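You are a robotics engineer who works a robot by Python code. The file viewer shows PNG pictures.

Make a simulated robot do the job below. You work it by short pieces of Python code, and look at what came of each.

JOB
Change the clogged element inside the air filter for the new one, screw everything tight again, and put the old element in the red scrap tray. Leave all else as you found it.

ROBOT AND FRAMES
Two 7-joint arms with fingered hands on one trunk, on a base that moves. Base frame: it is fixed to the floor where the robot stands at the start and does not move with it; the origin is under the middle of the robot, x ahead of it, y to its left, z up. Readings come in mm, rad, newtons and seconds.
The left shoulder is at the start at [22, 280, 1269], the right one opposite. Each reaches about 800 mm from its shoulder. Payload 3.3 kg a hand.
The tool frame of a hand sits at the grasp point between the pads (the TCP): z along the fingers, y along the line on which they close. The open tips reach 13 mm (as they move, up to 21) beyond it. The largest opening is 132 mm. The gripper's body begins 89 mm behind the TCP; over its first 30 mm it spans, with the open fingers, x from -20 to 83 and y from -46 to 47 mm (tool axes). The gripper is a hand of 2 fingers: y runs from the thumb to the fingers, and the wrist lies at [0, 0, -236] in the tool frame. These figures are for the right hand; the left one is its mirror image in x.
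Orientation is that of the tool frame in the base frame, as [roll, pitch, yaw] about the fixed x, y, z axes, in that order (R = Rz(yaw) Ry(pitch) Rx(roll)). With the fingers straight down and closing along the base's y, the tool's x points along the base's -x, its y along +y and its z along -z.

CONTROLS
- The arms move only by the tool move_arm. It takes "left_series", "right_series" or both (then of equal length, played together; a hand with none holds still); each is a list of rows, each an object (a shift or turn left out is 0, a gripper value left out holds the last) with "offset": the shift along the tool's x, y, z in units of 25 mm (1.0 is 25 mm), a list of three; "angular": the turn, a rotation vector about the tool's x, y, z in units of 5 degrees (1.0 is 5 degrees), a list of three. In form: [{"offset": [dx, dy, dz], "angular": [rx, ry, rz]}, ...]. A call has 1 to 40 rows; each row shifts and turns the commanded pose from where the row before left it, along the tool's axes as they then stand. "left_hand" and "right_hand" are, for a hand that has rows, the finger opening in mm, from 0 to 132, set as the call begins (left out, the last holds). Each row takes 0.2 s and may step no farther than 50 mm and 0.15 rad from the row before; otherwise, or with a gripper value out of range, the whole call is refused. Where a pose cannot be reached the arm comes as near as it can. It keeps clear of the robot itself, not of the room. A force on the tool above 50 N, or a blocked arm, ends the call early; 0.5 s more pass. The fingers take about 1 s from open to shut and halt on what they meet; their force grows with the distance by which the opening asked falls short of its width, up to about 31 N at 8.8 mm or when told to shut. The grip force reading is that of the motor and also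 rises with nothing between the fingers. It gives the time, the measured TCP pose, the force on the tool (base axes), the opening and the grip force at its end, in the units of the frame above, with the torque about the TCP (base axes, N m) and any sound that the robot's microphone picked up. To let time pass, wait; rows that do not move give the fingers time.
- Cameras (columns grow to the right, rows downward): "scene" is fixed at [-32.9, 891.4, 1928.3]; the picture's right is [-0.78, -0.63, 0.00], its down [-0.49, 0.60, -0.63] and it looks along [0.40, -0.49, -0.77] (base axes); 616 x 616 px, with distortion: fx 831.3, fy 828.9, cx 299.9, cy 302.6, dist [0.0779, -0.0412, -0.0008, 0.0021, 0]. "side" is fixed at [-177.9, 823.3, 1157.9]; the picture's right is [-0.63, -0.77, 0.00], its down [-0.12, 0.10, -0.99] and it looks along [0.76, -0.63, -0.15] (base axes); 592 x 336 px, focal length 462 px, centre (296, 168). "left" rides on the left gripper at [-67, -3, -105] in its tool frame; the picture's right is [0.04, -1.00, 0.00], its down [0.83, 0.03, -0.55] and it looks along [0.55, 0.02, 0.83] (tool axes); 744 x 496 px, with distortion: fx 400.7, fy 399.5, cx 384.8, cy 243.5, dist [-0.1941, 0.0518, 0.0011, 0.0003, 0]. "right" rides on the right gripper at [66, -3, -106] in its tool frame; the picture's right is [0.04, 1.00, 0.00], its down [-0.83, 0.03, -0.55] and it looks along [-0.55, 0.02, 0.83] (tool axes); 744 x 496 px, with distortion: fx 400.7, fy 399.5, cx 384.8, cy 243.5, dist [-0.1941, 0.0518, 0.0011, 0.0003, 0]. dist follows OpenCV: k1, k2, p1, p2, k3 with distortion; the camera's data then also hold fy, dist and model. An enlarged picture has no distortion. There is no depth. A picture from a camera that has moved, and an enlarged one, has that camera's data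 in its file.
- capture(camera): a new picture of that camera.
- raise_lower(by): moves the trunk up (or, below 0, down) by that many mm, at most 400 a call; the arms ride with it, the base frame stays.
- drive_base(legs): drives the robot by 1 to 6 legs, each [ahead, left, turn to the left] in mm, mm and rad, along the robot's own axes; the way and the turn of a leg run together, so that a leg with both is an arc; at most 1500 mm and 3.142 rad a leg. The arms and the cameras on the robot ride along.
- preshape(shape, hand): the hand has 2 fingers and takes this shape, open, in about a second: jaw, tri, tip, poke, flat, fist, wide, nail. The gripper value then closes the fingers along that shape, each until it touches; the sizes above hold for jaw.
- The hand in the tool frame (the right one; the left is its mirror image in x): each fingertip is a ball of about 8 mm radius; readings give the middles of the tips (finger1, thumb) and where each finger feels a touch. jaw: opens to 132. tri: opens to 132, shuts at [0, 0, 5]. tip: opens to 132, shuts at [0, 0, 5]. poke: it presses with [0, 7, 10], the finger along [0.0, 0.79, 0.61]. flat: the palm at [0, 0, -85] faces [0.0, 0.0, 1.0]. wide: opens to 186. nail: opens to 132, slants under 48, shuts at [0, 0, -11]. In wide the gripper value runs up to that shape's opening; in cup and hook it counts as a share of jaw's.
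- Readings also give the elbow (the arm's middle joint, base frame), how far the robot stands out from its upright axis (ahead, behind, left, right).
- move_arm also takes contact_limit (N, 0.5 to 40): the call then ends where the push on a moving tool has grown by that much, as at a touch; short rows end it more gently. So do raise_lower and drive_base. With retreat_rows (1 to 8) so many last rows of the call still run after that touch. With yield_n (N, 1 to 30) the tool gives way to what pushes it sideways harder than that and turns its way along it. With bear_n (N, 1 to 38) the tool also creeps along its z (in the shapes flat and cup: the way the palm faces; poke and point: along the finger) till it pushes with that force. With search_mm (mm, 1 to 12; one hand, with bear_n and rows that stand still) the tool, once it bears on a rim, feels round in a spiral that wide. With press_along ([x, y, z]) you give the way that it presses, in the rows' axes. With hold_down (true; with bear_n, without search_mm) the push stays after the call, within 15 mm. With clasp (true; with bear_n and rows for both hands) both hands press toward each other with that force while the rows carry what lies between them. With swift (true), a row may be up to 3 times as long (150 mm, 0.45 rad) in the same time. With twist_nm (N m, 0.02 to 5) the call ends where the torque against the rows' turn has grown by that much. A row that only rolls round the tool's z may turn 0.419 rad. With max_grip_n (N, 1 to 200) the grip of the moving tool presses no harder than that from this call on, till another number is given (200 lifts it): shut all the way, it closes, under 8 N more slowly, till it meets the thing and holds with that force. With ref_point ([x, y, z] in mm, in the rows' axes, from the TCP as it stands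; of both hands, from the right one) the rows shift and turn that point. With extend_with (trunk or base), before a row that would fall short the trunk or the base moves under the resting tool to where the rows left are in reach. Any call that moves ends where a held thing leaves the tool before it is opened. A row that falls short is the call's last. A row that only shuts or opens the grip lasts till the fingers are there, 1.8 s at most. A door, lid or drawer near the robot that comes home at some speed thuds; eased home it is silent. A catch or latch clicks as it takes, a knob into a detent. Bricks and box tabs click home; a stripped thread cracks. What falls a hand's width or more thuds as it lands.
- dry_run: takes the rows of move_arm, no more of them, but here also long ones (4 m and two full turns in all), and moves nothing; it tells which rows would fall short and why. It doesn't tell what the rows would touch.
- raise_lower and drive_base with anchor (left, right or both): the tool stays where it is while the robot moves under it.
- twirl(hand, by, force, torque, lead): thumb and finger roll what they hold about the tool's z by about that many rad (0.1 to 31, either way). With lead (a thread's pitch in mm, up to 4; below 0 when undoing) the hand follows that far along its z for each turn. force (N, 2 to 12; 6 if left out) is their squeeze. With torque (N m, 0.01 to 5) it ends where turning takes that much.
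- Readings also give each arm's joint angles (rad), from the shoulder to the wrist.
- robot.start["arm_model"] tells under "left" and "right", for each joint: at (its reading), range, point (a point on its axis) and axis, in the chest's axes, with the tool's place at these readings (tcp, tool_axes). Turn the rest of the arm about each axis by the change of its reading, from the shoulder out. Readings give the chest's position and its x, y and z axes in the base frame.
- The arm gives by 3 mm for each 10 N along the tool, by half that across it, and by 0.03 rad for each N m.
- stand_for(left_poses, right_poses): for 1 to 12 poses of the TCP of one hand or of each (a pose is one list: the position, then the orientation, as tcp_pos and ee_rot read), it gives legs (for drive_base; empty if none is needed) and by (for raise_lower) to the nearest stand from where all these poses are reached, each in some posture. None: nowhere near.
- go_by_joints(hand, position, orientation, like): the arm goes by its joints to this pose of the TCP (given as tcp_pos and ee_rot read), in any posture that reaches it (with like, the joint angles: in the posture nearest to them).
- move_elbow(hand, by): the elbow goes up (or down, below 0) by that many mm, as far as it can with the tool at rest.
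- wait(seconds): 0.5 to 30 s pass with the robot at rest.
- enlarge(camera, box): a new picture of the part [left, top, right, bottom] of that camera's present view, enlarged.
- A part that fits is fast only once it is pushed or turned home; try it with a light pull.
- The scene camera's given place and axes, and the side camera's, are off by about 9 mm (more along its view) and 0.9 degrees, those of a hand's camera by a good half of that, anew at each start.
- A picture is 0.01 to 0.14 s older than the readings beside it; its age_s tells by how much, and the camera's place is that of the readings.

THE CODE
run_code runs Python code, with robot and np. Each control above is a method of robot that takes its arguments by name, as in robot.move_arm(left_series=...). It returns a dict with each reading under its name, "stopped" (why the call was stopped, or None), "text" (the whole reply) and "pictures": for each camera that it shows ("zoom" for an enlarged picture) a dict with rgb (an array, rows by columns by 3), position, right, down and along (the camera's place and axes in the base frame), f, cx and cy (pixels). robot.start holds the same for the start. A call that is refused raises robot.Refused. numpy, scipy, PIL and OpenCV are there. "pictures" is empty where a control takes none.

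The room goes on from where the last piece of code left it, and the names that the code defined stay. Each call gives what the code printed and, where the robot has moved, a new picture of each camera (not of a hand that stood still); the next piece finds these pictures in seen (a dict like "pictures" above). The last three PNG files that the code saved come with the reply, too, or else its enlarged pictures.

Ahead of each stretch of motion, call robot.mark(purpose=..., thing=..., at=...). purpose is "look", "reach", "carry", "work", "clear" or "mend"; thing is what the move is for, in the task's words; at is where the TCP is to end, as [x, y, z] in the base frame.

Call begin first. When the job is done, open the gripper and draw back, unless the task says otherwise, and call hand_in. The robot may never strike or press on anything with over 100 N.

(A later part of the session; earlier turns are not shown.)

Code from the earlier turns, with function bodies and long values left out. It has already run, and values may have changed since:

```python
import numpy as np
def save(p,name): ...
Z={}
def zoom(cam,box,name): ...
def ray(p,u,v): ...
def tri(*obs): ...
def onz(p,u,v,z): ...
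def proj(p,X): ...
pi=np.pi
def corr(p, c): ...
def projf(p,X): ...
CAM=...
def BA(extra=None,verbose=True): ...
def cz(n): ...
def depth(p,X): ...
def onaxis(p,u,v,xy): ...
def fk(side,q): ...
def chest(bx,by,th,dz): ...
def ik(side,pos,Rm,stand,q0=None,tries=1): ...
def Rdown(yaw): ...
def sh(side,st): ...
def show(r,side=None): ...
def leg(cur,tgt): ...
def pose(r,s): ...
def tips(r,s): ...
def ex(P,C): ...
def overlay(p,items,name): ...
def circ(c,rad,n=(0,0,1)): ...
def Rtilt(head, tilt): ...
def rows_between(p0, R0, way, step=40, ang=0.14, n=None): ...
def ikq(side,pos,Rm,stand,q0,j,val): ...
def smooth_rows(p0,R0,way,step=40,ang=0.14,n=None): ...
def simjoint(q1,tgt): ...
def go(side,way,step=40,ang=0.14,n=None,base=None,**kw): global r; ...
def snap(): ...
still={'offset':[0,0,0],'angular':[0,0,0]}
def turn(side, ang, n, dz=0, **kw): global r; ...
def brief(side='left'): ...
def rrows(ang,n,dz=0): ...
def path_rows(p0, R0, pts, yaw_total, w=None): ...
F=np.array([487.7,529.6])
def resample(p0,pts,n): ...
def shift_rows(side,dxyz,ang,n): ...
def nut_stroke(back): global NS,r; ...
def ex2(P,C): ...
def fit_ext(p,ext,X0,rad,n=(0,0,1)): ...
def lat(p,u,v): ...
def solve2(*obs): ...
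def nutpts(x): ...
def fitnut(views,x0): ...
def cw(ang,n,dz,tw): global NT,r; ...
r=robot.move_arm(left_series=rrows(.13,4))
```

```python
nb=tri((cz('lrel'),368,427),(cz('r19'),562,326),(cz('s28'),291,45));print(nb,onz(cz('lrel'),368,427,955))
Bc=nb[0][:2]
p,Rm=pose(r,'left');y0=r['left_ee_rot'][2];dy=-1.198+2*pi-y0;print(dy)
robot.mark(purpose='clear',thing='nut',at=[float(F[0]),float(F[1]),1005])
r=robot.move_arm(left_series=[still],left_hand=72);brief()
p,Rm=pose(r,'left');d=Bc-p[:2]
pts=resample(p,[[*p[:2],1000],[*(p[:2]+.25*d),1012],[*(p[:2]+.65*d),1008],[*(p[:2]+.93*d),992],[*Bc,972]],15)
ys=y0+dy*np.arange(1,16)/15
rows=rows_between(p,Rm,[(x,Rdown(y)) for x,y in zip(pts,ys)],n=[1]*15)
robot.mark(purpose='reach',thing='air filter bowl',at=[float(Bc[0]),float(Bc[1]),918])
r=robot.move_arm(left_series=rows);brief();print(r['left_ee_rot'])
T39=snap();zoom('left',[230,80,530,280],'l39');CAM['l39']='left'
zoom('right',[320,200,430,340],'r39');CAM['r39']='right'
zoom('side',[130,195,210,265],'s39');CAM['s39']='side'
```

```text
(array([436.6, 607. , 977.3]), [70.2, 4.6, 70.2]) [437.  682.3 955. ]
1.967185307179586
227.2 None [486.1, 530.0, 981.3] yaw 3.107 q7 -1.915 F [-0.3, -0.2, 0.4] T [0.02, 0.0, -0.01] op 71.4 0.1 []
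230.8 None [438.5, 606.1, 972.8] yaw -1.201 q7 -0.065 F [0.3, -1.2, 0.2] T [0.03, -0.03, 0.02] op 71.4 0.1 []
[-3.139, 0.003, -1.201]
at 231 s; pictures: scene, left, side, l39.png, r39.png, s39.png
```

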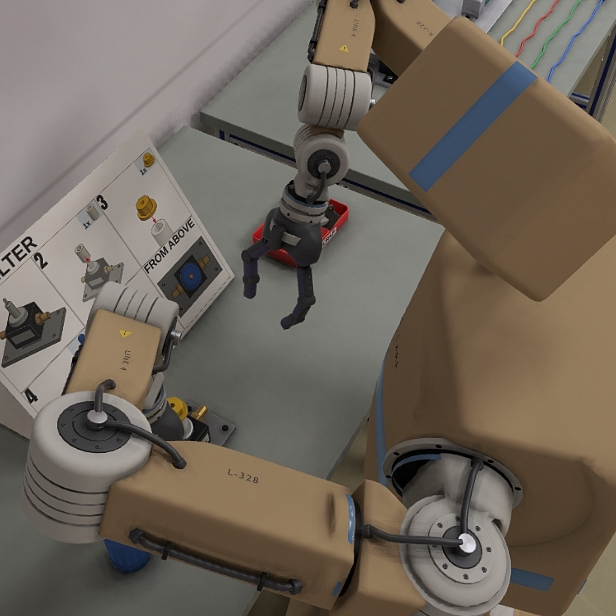

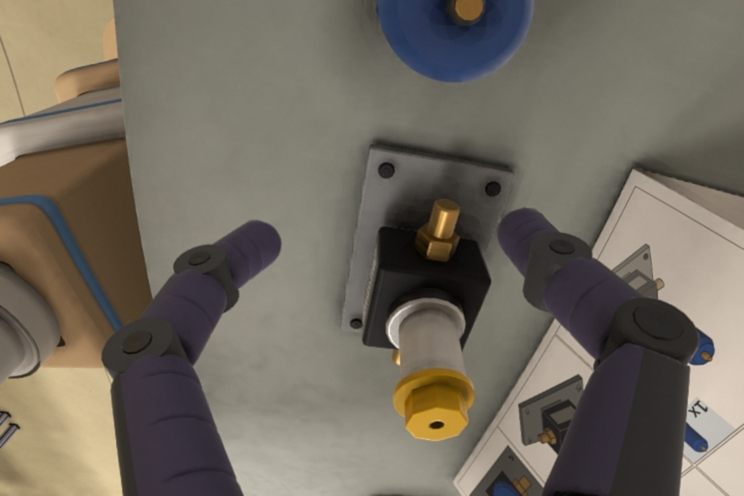

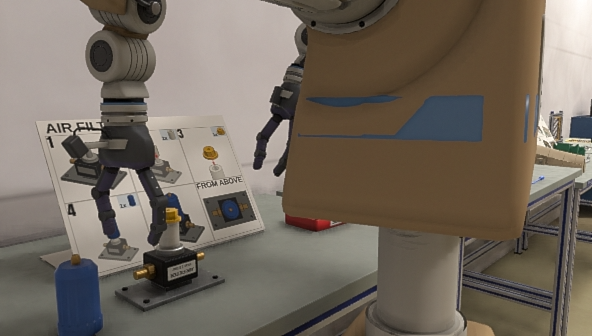

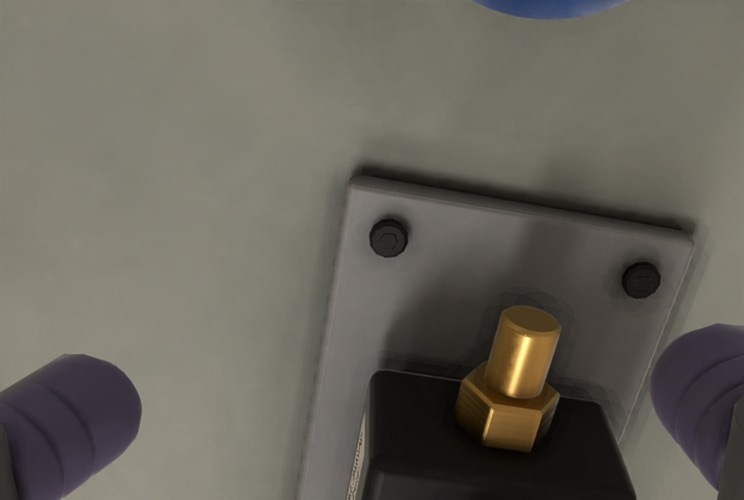

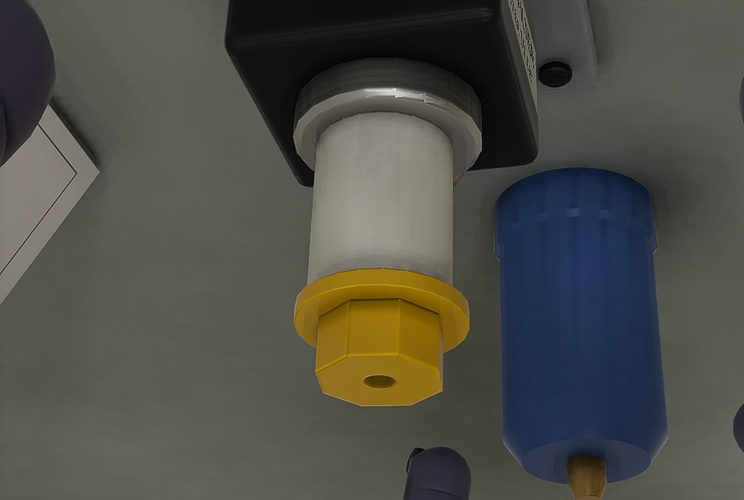

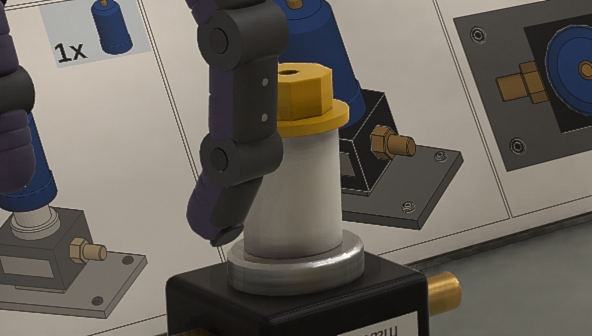

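```python
Z['l39f']=seen['left'];CAM['l39f']='left';Z['sdf']=seen['side'];CAM['sdf']='side'
nb=tri((cz('lrel'),368,427),(cz('r19'),562,326),(cz('l39f'),467,8),(cz('sdf'),75.5,255.5));print(nb)
Bc=nb[0][:2]
assert max(nb[1])<4 and np.linalg.norm(Bc-[438,682])<5
p,Rm=pose(r,'left');RB=Rdown(-1.198);d=Bc-p[:2]
pts=resample(p,[[*(p[:2]+.45*d),974],[*(p[:2]+.88*d),968],[*Bc,950],[*Bc,918]],7)
robot.mark(purpose='reach',thing='air filter bowl',at=[float(Bc[0]),float(Bc[1]),918])
r=robot.move_arm(left_series=rows_between(p,Rm,[(x,RB) for x in pts],n=[1]*7));brief()
zoom('left',[180,0,600,380],'l40');CAM['l40']='left'
```

```text
(array([437.3, 680.5, 953.9]), [0.6, 0.8, 0.7, 0.3])
232.7 None [437.6, 682.3, 918.5] yaw -1.203 q7 -0.295 F [-0.2, -0.2, -0.4] T [0.0, 0.0, 0.0] op 71.4 0.0 []
at 233 s; pictures: scene, left, side, l40.png
```

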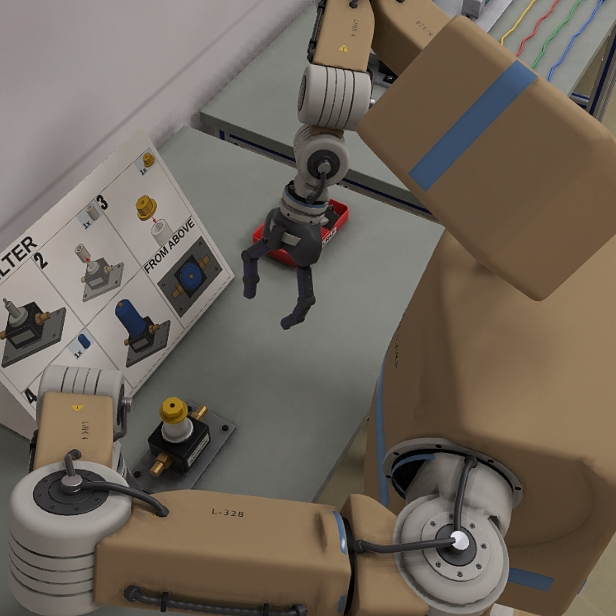

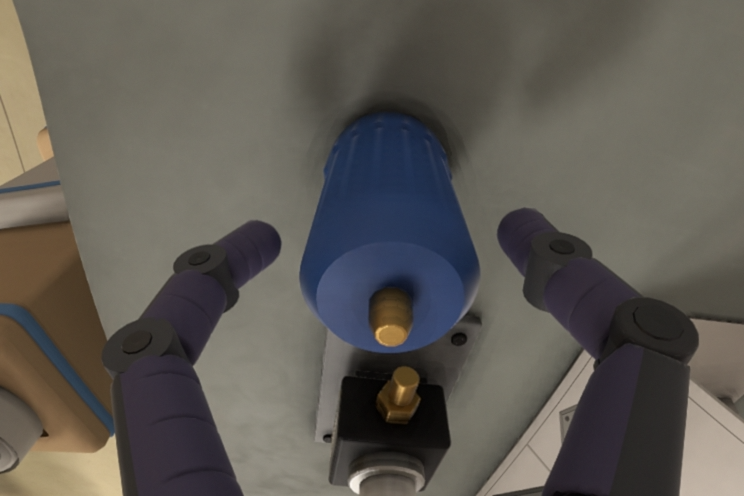

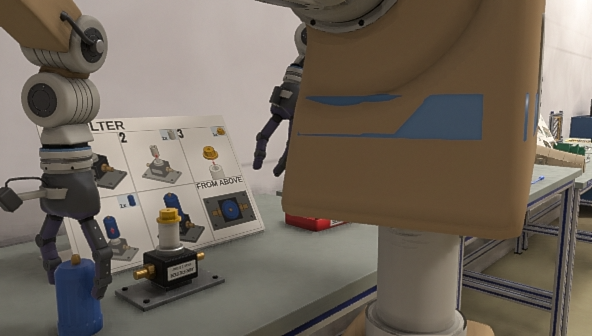

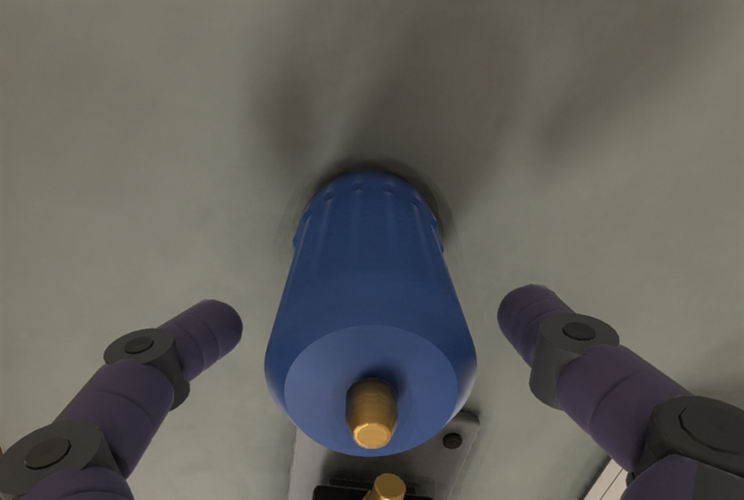

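```python
r=robot.move_arm(left_series=[still]*2,left_hand=0);brief();print(r['left_fingertips'])
p,Rm=pose(r,'left');y0=r['left_ee_rot'][2];d=F-p[:2]
robot.mark(purpose='carry',thing='air filter bowl',at=[float(F[0]),float(F[1]),988])
pts=resample(p,[[*p[:2],945],[*(p[:2]+.12*d),1010],[*(p[:2]+.45*d),1062],[*(p[:2]+.85*d),1070],[*F,1058]],12)
ys=y0+np.interp(np.arange(1,13),[0,1,11,12],[0,0,1.45,1.45])
rows=rows_between(p,Rm,[(x,Rdown(y)) for x,y in zip(pts,ys)],n=[1]*12);print(np.round(pts))
assert 44<r['left_opening']<52
r=robot.move_arm(left_series=rows);brief();print(r['left_ee_rot'])
T41=snap()
zoom('right',[290,260,470,460],'r41');CAM['r41']='right'
zoom('side',[110,135,230,265],'s41');CAM['s41']='side'
zoom('left',[180,0,600,380],'l41');CAM['l41']='left'
```

```text
235.2 None [439.5, 681.1, 916.0] yaw -1.203 q7 -0.295 F [0.3, 0.5, 0.2] T [-0.01, -0.01, -0.01] op 46.8 30.6 []
[[-0.1, 30.9, 5.2], [-0.2, -31.0, 4.2]]
[[ 440.  681.  924.]
 [ 440.  681.  938.]
 [ 440.  680.  958.]
 [ 443.  672.  988.]
 [ 446.  660. 1015.]
 [ 452.  641. 1041.]
 [ 460.  618. 1060.]
 [ 468.  592. 1066.]
 [ 477.  564. 1069.]
 [ 482.  547. 1070.]
 [ 486.  535. 1066.]
 [ 488.  530. 1058.]]
238.8 None [485.6, 530.3, 1060.8] yaw 0.253 q7 1.368 F [-0.8, -0.6, -1.7] T [0.01, -0.03, -0.02] op 46.8 31.0 []
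[3.132, 0.0, 0.253]
at 239 s; pictures: scene, left, side, r41.png, s41.png, l41.png
```

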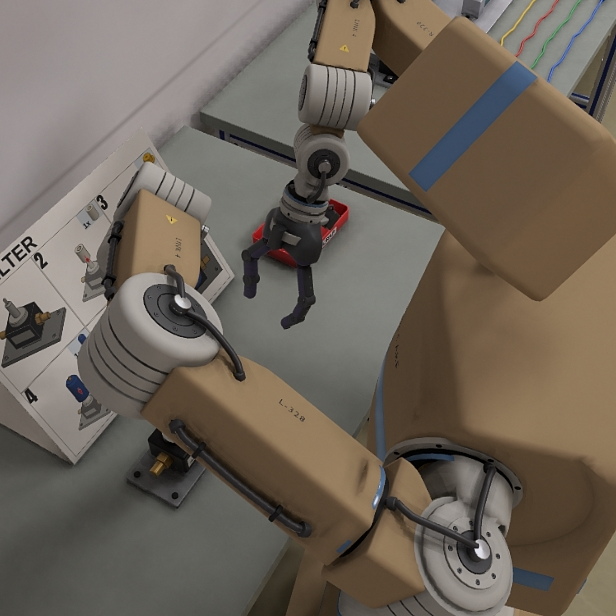

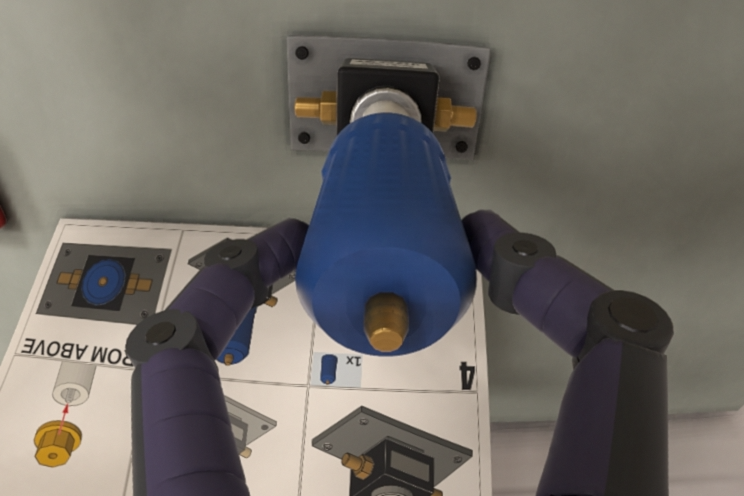

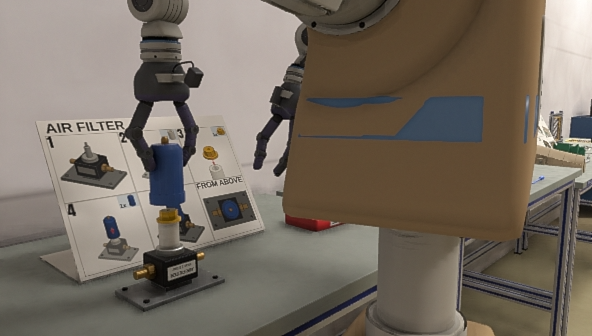

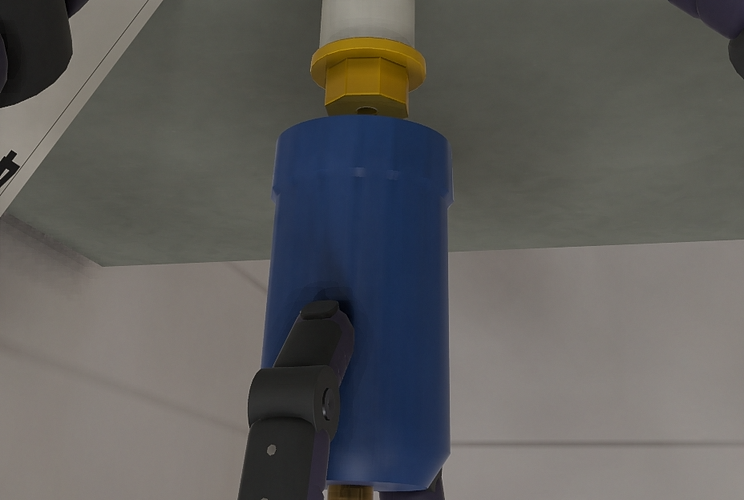

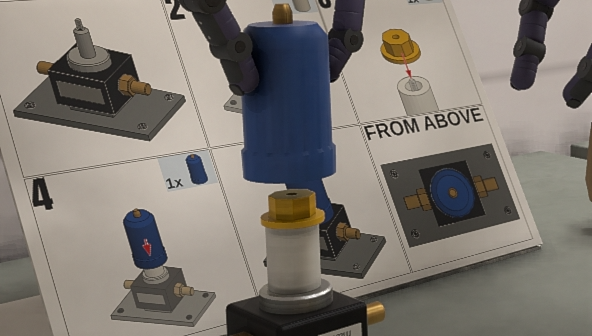

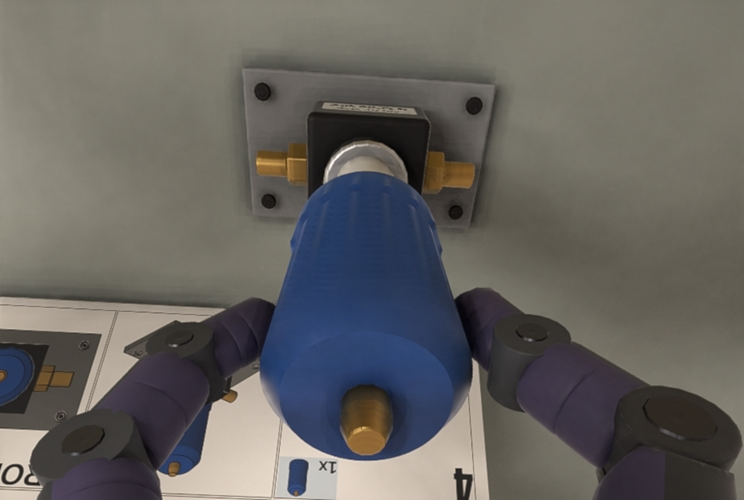

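```python
mouth=solve2((cz('s41'),289,165),(cz('r41'),363.5,180));nipx=solve2((cz('s41'),283,12),(cz('r41'),351,492));nutx=solve2((cz('s41'),293,220),(cz('r41'),368,68))
print(mouth,nipx,nutx,mouth-nutx,nipx-mouth)
dxy=nutx-mouth
p,Rm=pose(r,'left');RB=Rdown(r['left_ee_rot'][2])
assert np.linalg.norm(dxy)<5
p1=p+[*dxy,-8]
r=robot.move_arm(left_series=rows_between(p,Rm,[(p1,Rm),(p1+[0,0,-57],Rm)],n=[2,11]),contact_limit=5);brief()
T42=snap()
zoom('right',[290,180,470,400],'r42');CAM['r42']='right'
zoom('side',[110,170,230,280],'s42');CAM['s42']='side'
zoom('left',[180,0,600,380],'l42');CAM['l42']='left'
```

```text
[488.71557953 530.11239518] [489.06944001 529.50856113] [488.4219022  529.22189768] [0.29367732 0.8904975 ] [ 0.35386049 -0.60383405]
241.9 None [485.2, 529.0, 995.3] yaw 0.253 q7 1.415 F [0.8, 0.1, -1.7] T [-0.01, -0.04, 0.0] op 46.8 31.1 []
at 242 s; pictures: scene, left, side, r42.png, s42.png, l42.png
```

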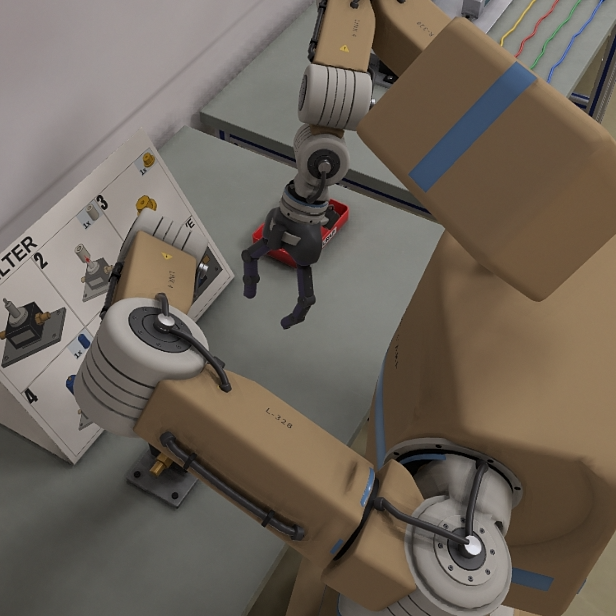

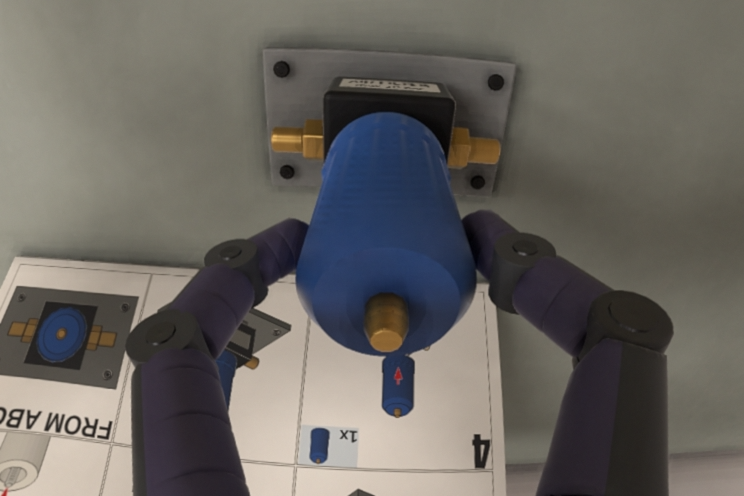

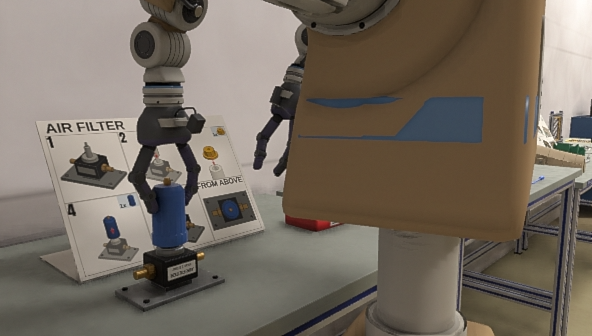

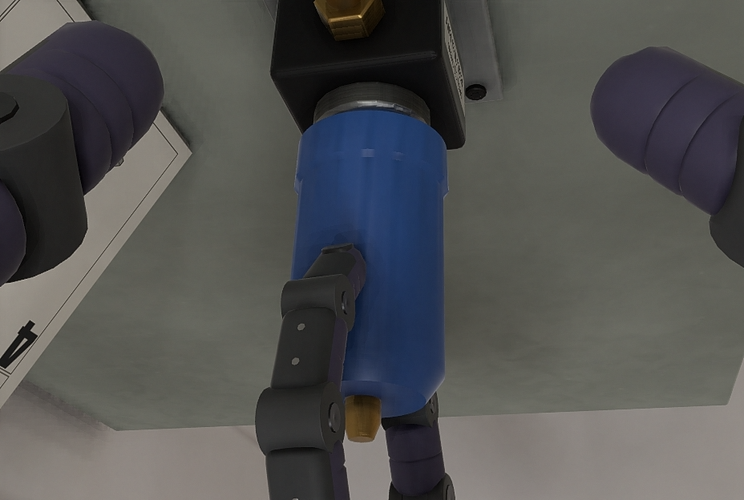

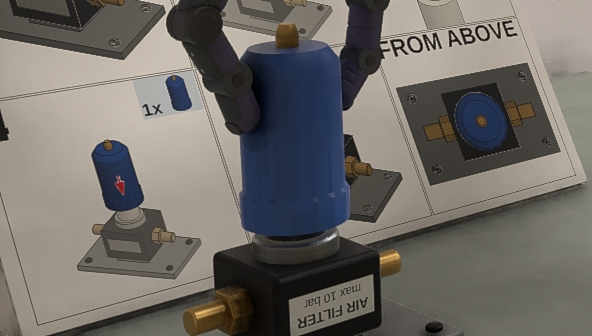

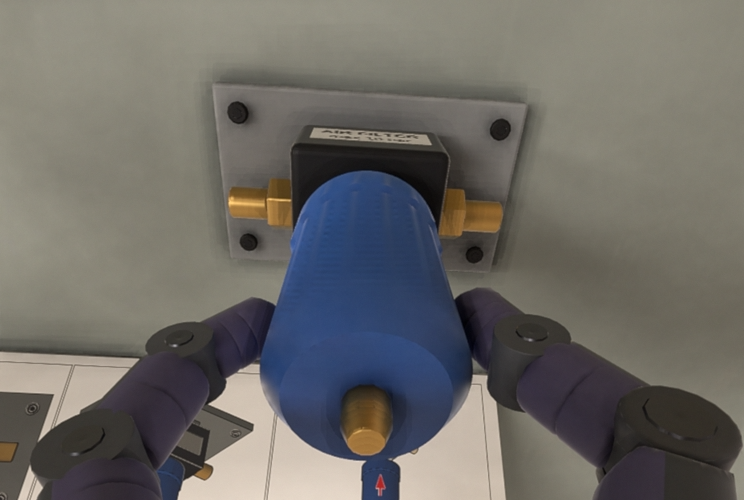

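```python
r=robot.move_arm(left_series=rrows(0,6,12),contact_limit=4);brief()
zc=r['left_tcp_pos'][2];print('contact z',zc)
if r['stopped'] and 984<zc<992:
    robot.mark(purpose='work',thing='air filter bowl (screw on)',at=[float(F[0]),float(F[1]),979])
    q0_=r['left_ee_rot'][2];j0=r['left_joint angles'][6]
    r=robot.move_arm(left_series=rrows(4.3,16),ref_point=[1.2,.3,0],bear_n=5,twist_nm=.3);brief()
    d=(q0_-r['left_ee_rot'][2]);d+=2*pi*round(((j0-r['left_joint angles'][6])-d)/(2*pi));NT=d;print('turned',d)
zoom('right',[290,180,470,400],'r43');CAM['r43']='right'
zoom('side',[110,170,230,280],'s43');CAM['s43']='side'
```

```text
243.7 stopped in row 6 (left hand): the force on the tool changed by as much as was asked; the commanded pose now lies on the row's line, as far along as the tool got [486.1, 529.4, 987.5] yaw 0.251 q7 1.414 F [-0.7, 0.8, -1.0] T [0.01, 0.02, 0.0] op 46.9 30.8 []
contact z 987.5
246.9 stopped in row 14 (left hand): the arm was blocked (arm near the robot's body); the commanded pose is now the measured one [491.4, 529.6, 985.4] yaw -3.028 q7 -1.583 F [1.7, -1.5, -1.7] T [0.03, -0.05, -0.02] op 46.3 30.8 []
turned 3.279
at 247 s; pictures: scene, left, side, r43.png, s43.png
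```

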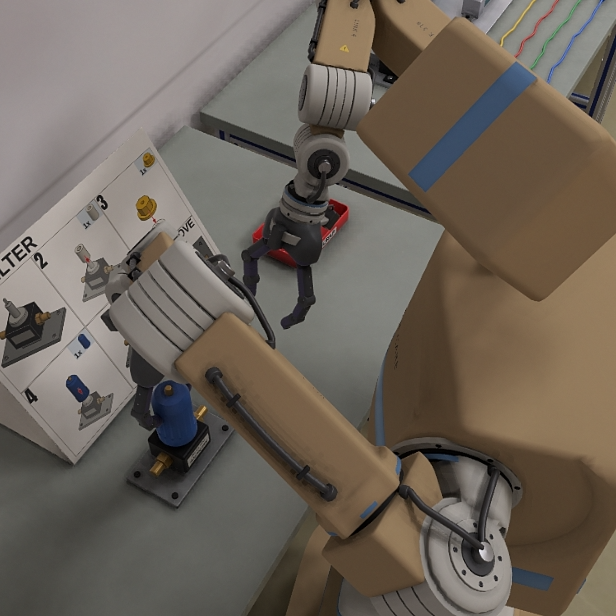

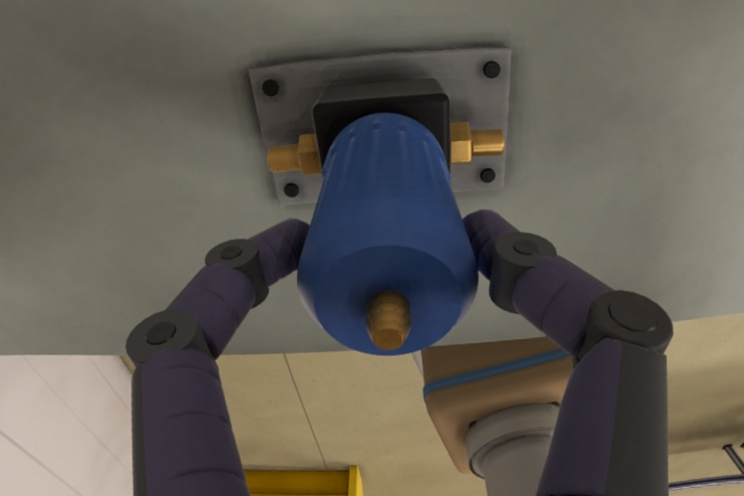

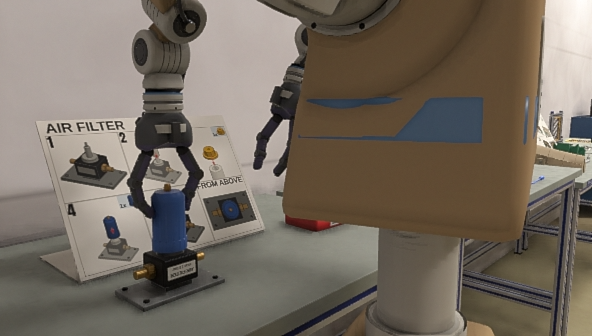

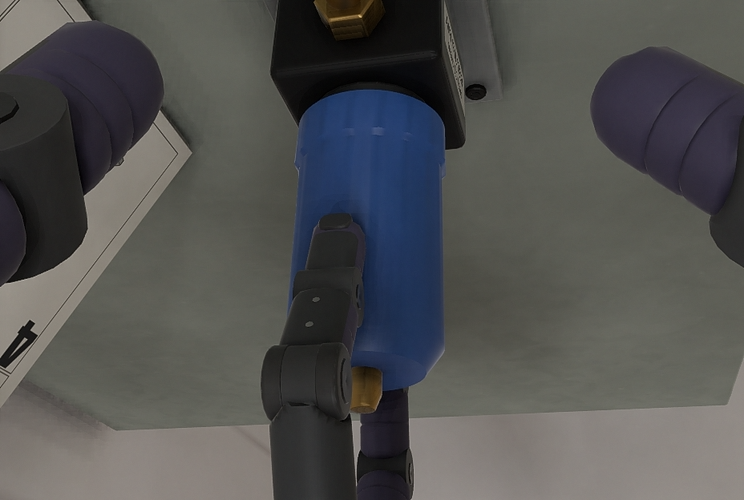

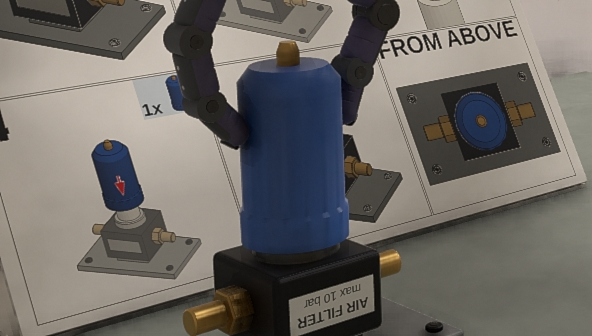

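```python
print(r['left_joint angles'],'nip',onaxis(cz('s43'),288,44,F),'orig',onaxis(cz('s5'),284,233,F),onaxis(cz('c'),277,21,F))
r=robot.move_arm(left_series=rrows(0,3,-4),contact_limit=4);brief()
assert r['stopped'] is not None
y0=r['left_ee_rot'][2];back=1.70-y0;print('back',back)
p,Rm=pose(r,'left')
rows=[still]+rows_between(p,Rm,[([*F,985.5],Rdown(y0+.14))],n=[1])+rrows(-(back-.14),11)
r=robot.move_arm(left_series=rows,left_hand=68);brief();print(r['left_joint angles'],r['left_ee_rot'])
print(robot.dry_run(left_series=rrows(5.8,15,2.8))['text'])
r=robot.move_arm(left_series=[still]*2,left_hand=0);brief()
s_=cw(5.7,15,2.72,.25)
zoom('side',[110,170,230,280],'s44');CAM['s44']='side'
```

```text
[2.155, -0.283, -2.398, 1.485, -0.595, 0.616, -1.583] nip (np.float64(1022.5), 0.2) orig (np.float64(1015.9), 0.2) (np.float64(1016.1), -0.1)
247.6 stopped in row 2 (left hand): the arm was blocked (arm near the robot's body); the commanded pose is now the measured one [491.4, 529.6, 985.4] yaw -3.026 q7 -1.581 F [2.0, -1.8, -1.5] T [0.01, 0.0, -0.05] op 46.2 31.1 []
back 4.726
251.3 None [486.4, 529.9, 985.2] yaw 1.706 q7 2.779 F [0.2, -0.9, 0.0] T [0.0, 0.02, 0.01] op 68.2 0.0 []
[1.843, -0.131, -1.866, 1.339, -1.306, 0.325, 2.779] [-3.14, -0.001, 1.706]
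every row is in reach
left fingertips at the last pose, as now bent (base frame): [[521.0, 553.0, 979.0], [452.0, 504.0, 980.0]]
252.9 None [486.9, 530.0, 985.7] yaw 1.698 q7 2.773 F [0.4, 0.0, 0.2] T [0.01, -0.02, -0.06] op 46.3 31.2 []
256.4 None [487.7, 528.7, 983.1] yaw 2.279 q7 -2.67 F [1.0, -1.9, -0.1] T [-0.01, -0.03, 0.08] op 46.4 30.8 []
  turned 5.7 total 8.98
at 256 s; pictures: scene, left, side, s44.png
```

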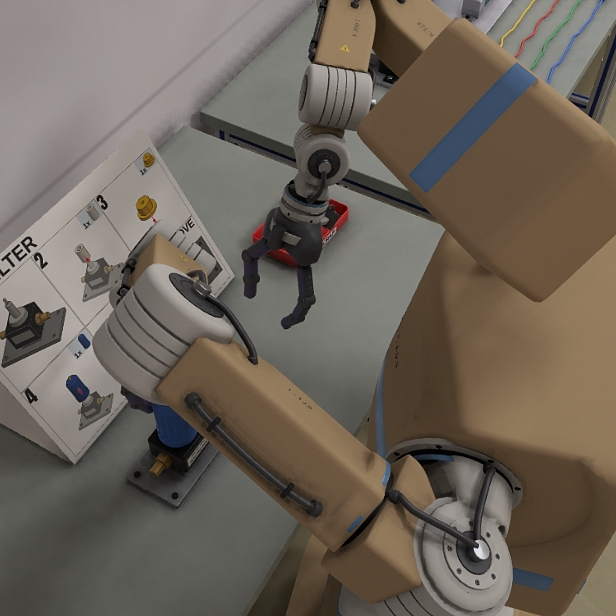

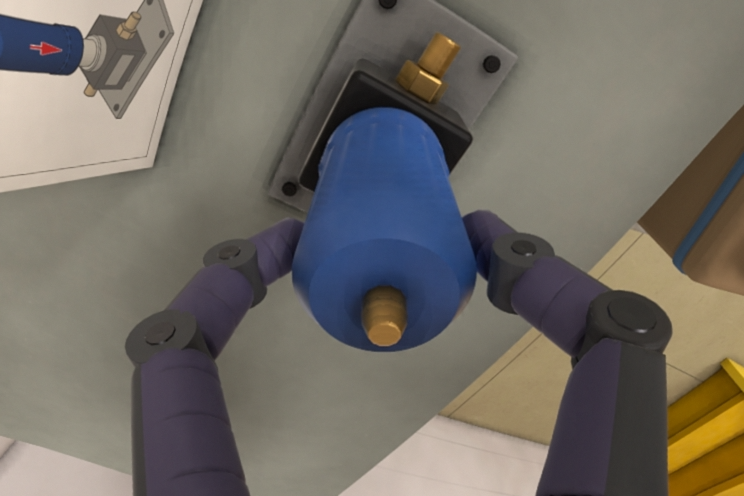

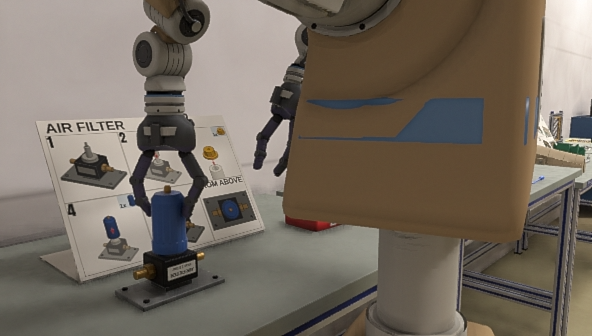

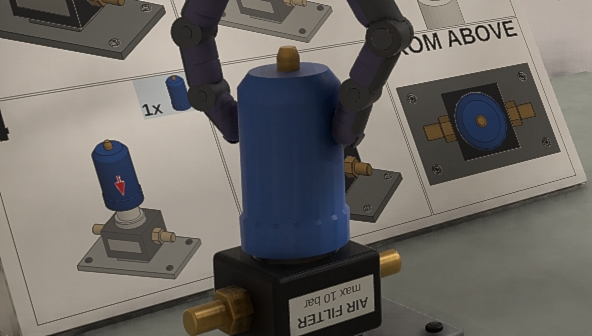

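```python
print('nip',onaxis(cz('s44'),288,49,F))
r=robot.move_arm(left_series=[still]+rrows(-5.7,14),left_hand=68);brief()
r=robot.move_arm(left_series=[still]*2,left_hand=0);brief()
s_=cw(5.7,15,2.72,.25)
zoom('side',[110,170,230,280],'s45');CAM['s45']='side'
```

```text
nip (np.float64(1019.9), 0.1)
260.6 None [487.0, 529.9, 984.2] yaw 1.704 q7 2.78 F [0.4, -0.3, 0.2] T [-0.01, 0.03, 0.02] op 68.2 0.0 []
262.4 None [486.2, 529.8, 984.0] yaw 1.697 q7 2.777 F [0.0, -0.7, 0.5] T [0.04, -0.07, -0.01] op 45.9 31.2 []
265.9 None [486.8, 528.2, 981.2] yaw 2.282 q7 -2.658 F [1.9, -0.3, -0.4] T [0.01, 0.02, 0.06] op 46.5 30.9 []
  turned 5.7 total 14.68
at 266 s; pictures: scene, side, s45.png
```

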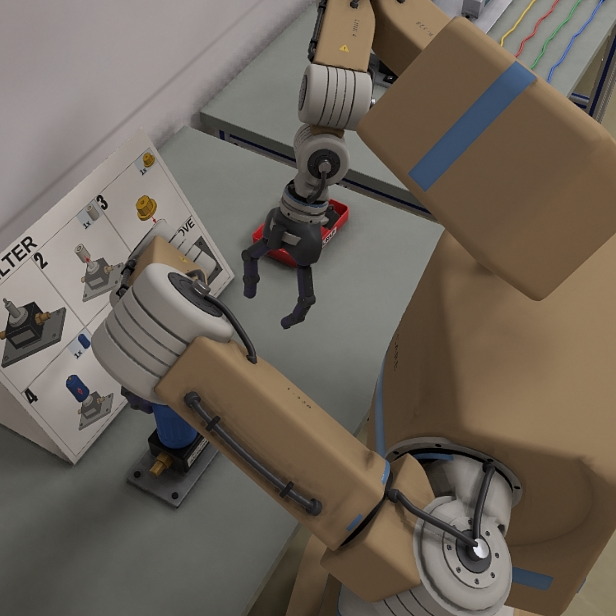

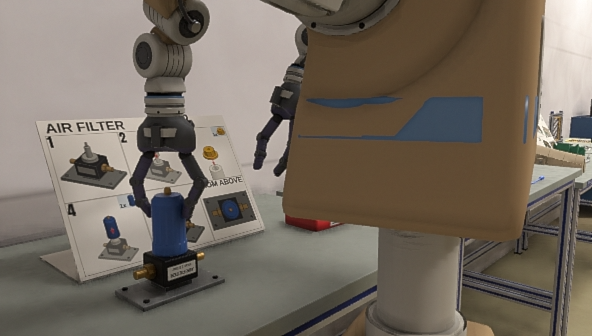

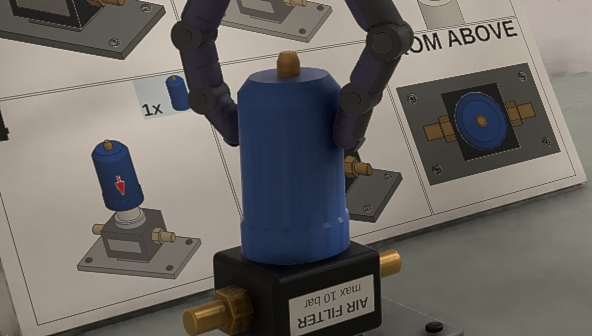

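```python
r=robot.move_arm(left_series=[still]+rrows(-5.4,13),left_hand=68);brief()
r=robot.move_arm(left_series=[still]*2,left_hand=0);brief()
q0_=r['left_ee_rot'][2];j0=r['left_joint angles'][6]
r=robot.move_arm(left_series=rrows(2.1,6,1.0)+rrows(3.3,25,1.4),twist_nm=.33);brief()
d=(q0_-r['left_ee_rot'][2]);d+=2*pi*round(((j0-r['left_joint angles'][6])-d)/(2*pi));NT+=d;print('turned',d,NT)
zoom('side',[110,170,230,280],'s46');CAM['s46']='side'
zoom('left',[180,0,600,380],'l46');CAM['l46']='left'
```

```text
270.2 None [486.6, 528.7, 981.0] yaw 1.404 q7 2.501 F [-0.4, 0.4, -0.5] T [0.02, 0.0, 0.01] op 68.0 0.0 []
271.6 None [486.7, 530.4, 981.4] yaw 1.401 q7 2.501 F [-1.1, -0.4, 0.6] T [-0.02, -0.07, -0.07] op 46.7 30.6 []
276.7 stopped in row 23 (left hand): the torque grew by the amount asked; the commanded pose is now the measured one [489.1, 528.3, 977.6] yaw -2.788 q7 -1.511 F [1.2, -0.4, 0.7] T [0.03, 0.01, -0.35] op 46.7 30.7 []
turned 4.189 18.868370614359172
at 277 s; pictures: scene, left, side, s46.png, l46.png
```

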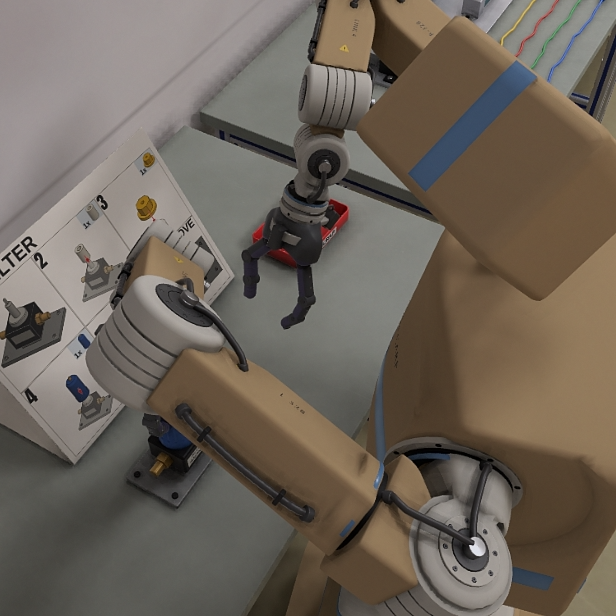

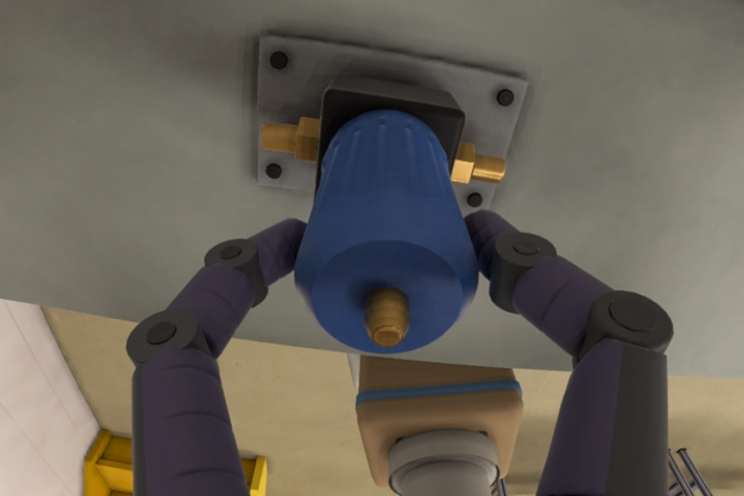

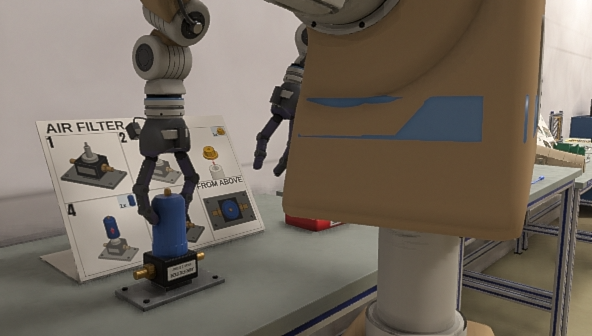

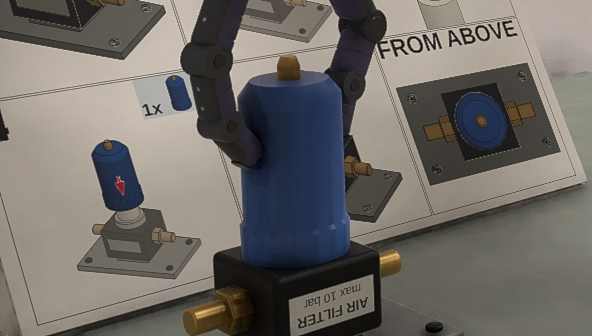

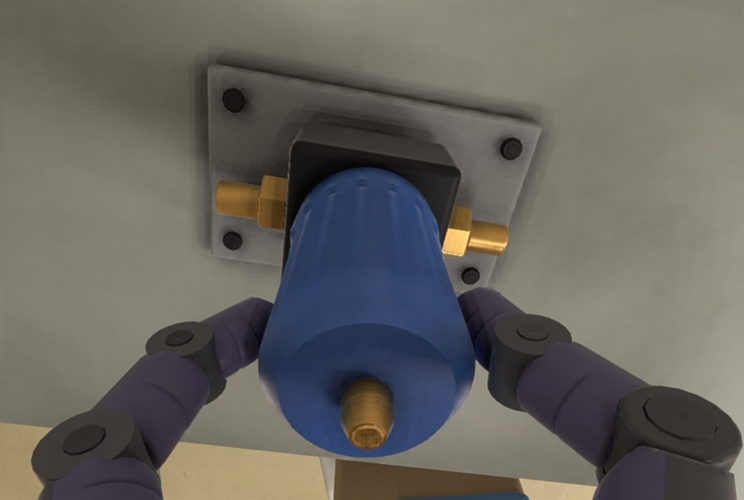

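```python
for a in (.16,.08,.08,.06):
    r=robot.move_arm(left_series=rrows(a,3));brief()
    if r['left_ft_torque'][2]>.52:break
print([l for l in r['text'].split('\n') if not l.startswith(('left_','right_','chest','trunk','robot','stands'))])
zoom('side',[110,170,230,280],'s47');CAM['s47']='side'
zoom('left',[180,0,600,380],'l47');CAM['l47']='left'
```

```text
277.9 None [488.7, 528.1, 977.8] yaw -2.92 q7 -1.655 F [-0.1, -0.1, 0.0] T [0.07, 0.06, 0.53] op 46.3 31.4 []
['time: 277.9', "left joints allow a turn about the tool's z of: [0.873, -4.887]", 'stops so far: 3']
at 278 s; pictures: scene, left, side, s47.png, l47.png
```

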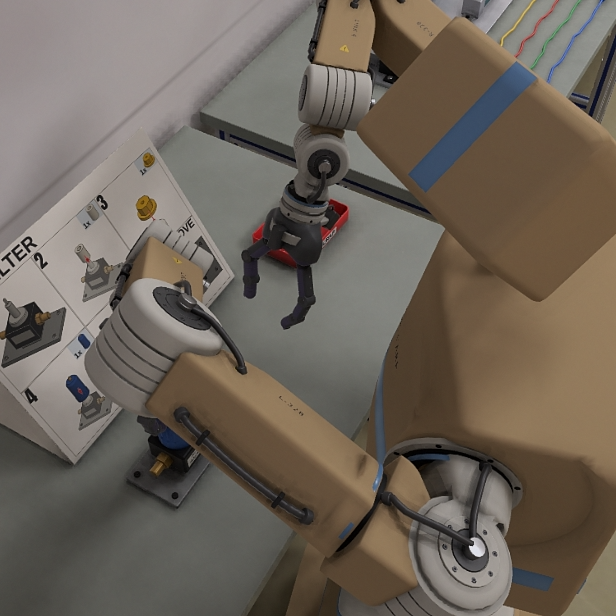

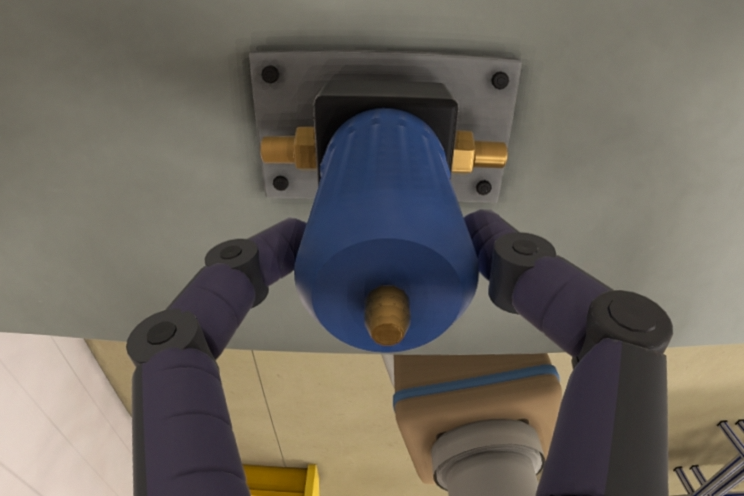

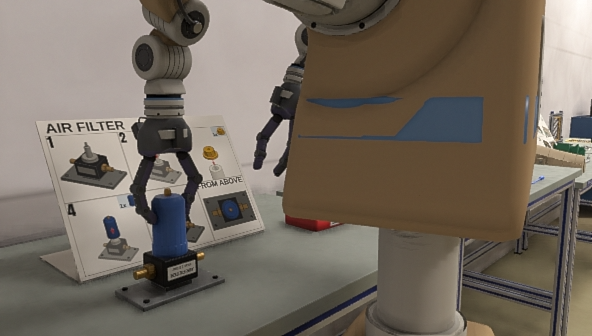

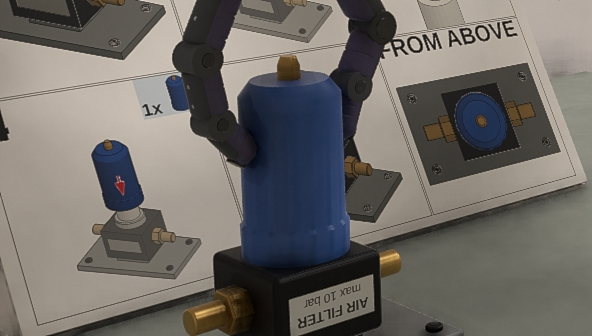

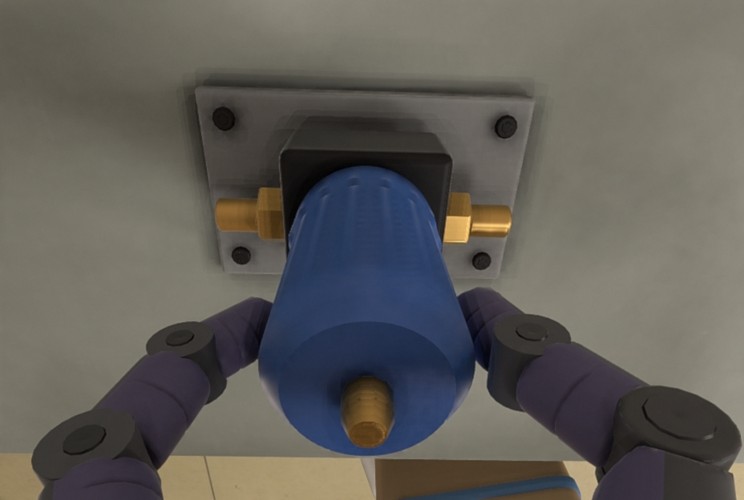

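```python
p,Rm=pose(r,'left');end=p+[-25,45,115]
robot.mark(purpose='clear',thing='air filter bowl',at=[float(x) for x in end])
pts=resample(p,[p+[0,0,25],p+[0,0,65],p+[-8,15,98],end],6)
rows=[still]+rows_between(p,Rm,[(x,Rm) for x in pts],n=[1]*6)
r=robot.move_arm(left_series=rows,left_hand=90);show(r)
zoom('side',[110,180,240,315],'fin1');zoom('scene',[215,140,365,290],'fin2');zoom('right',[250,100,510,380],'fin3')
```

```text
stopped None
time 280.9
robot x, y, heading [140.9, 352.8, 0.405]
left_tcp_pos [465.6, 572.9, 1092.2]
left_ee_rot [-3.14, 0.004, -2.938]
left_force [0.4, -0.1, 0.6]
left_ft_torque [-0.03, 0.06, 0.02]
left_opening 88.4
left_gripper_force 0.1
left_joint angles [2.281, -0.007, -2.089, 1.587, -1.031, 0.686, -1.742]
right_tcp_pos [466.8, 348.4, 1036.9]
right_ee_rot [-3.137, 0.417, -1.692]
right_force [-0.5, -0.1, -0.3]
right_ft_torque [0.0, -0.01, -0.01]
right_opening 57.3
right_gripper_force 0.0
right_joint angles [1.946, 0.632, -1.728, 2.494, -1.094, -0.089, 0.833]
at 281 s; pictures: scene, left, side, fin1.png, fin2.png, fin3.png
```

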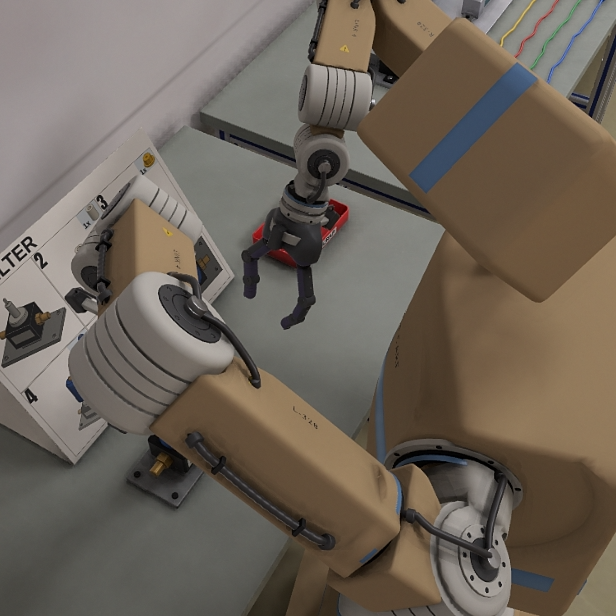

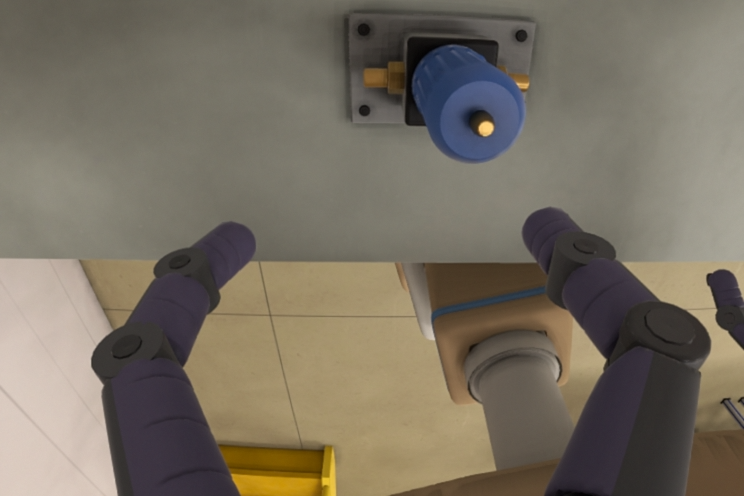

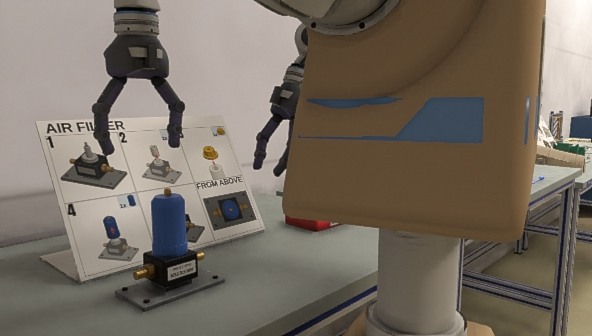

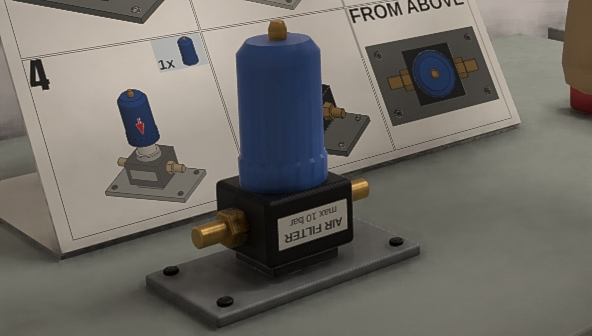

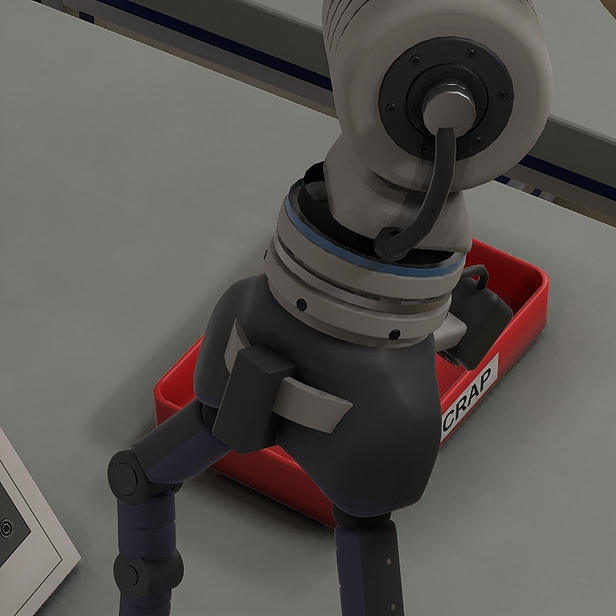

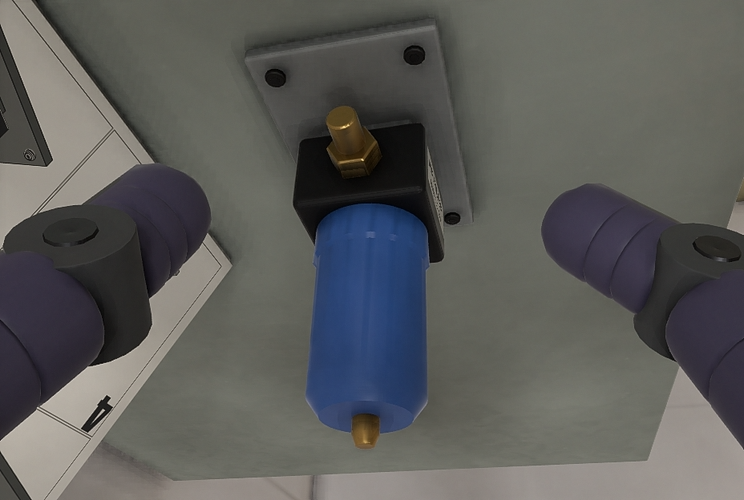

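Request:
hand_in()

```text
Handed in.
```

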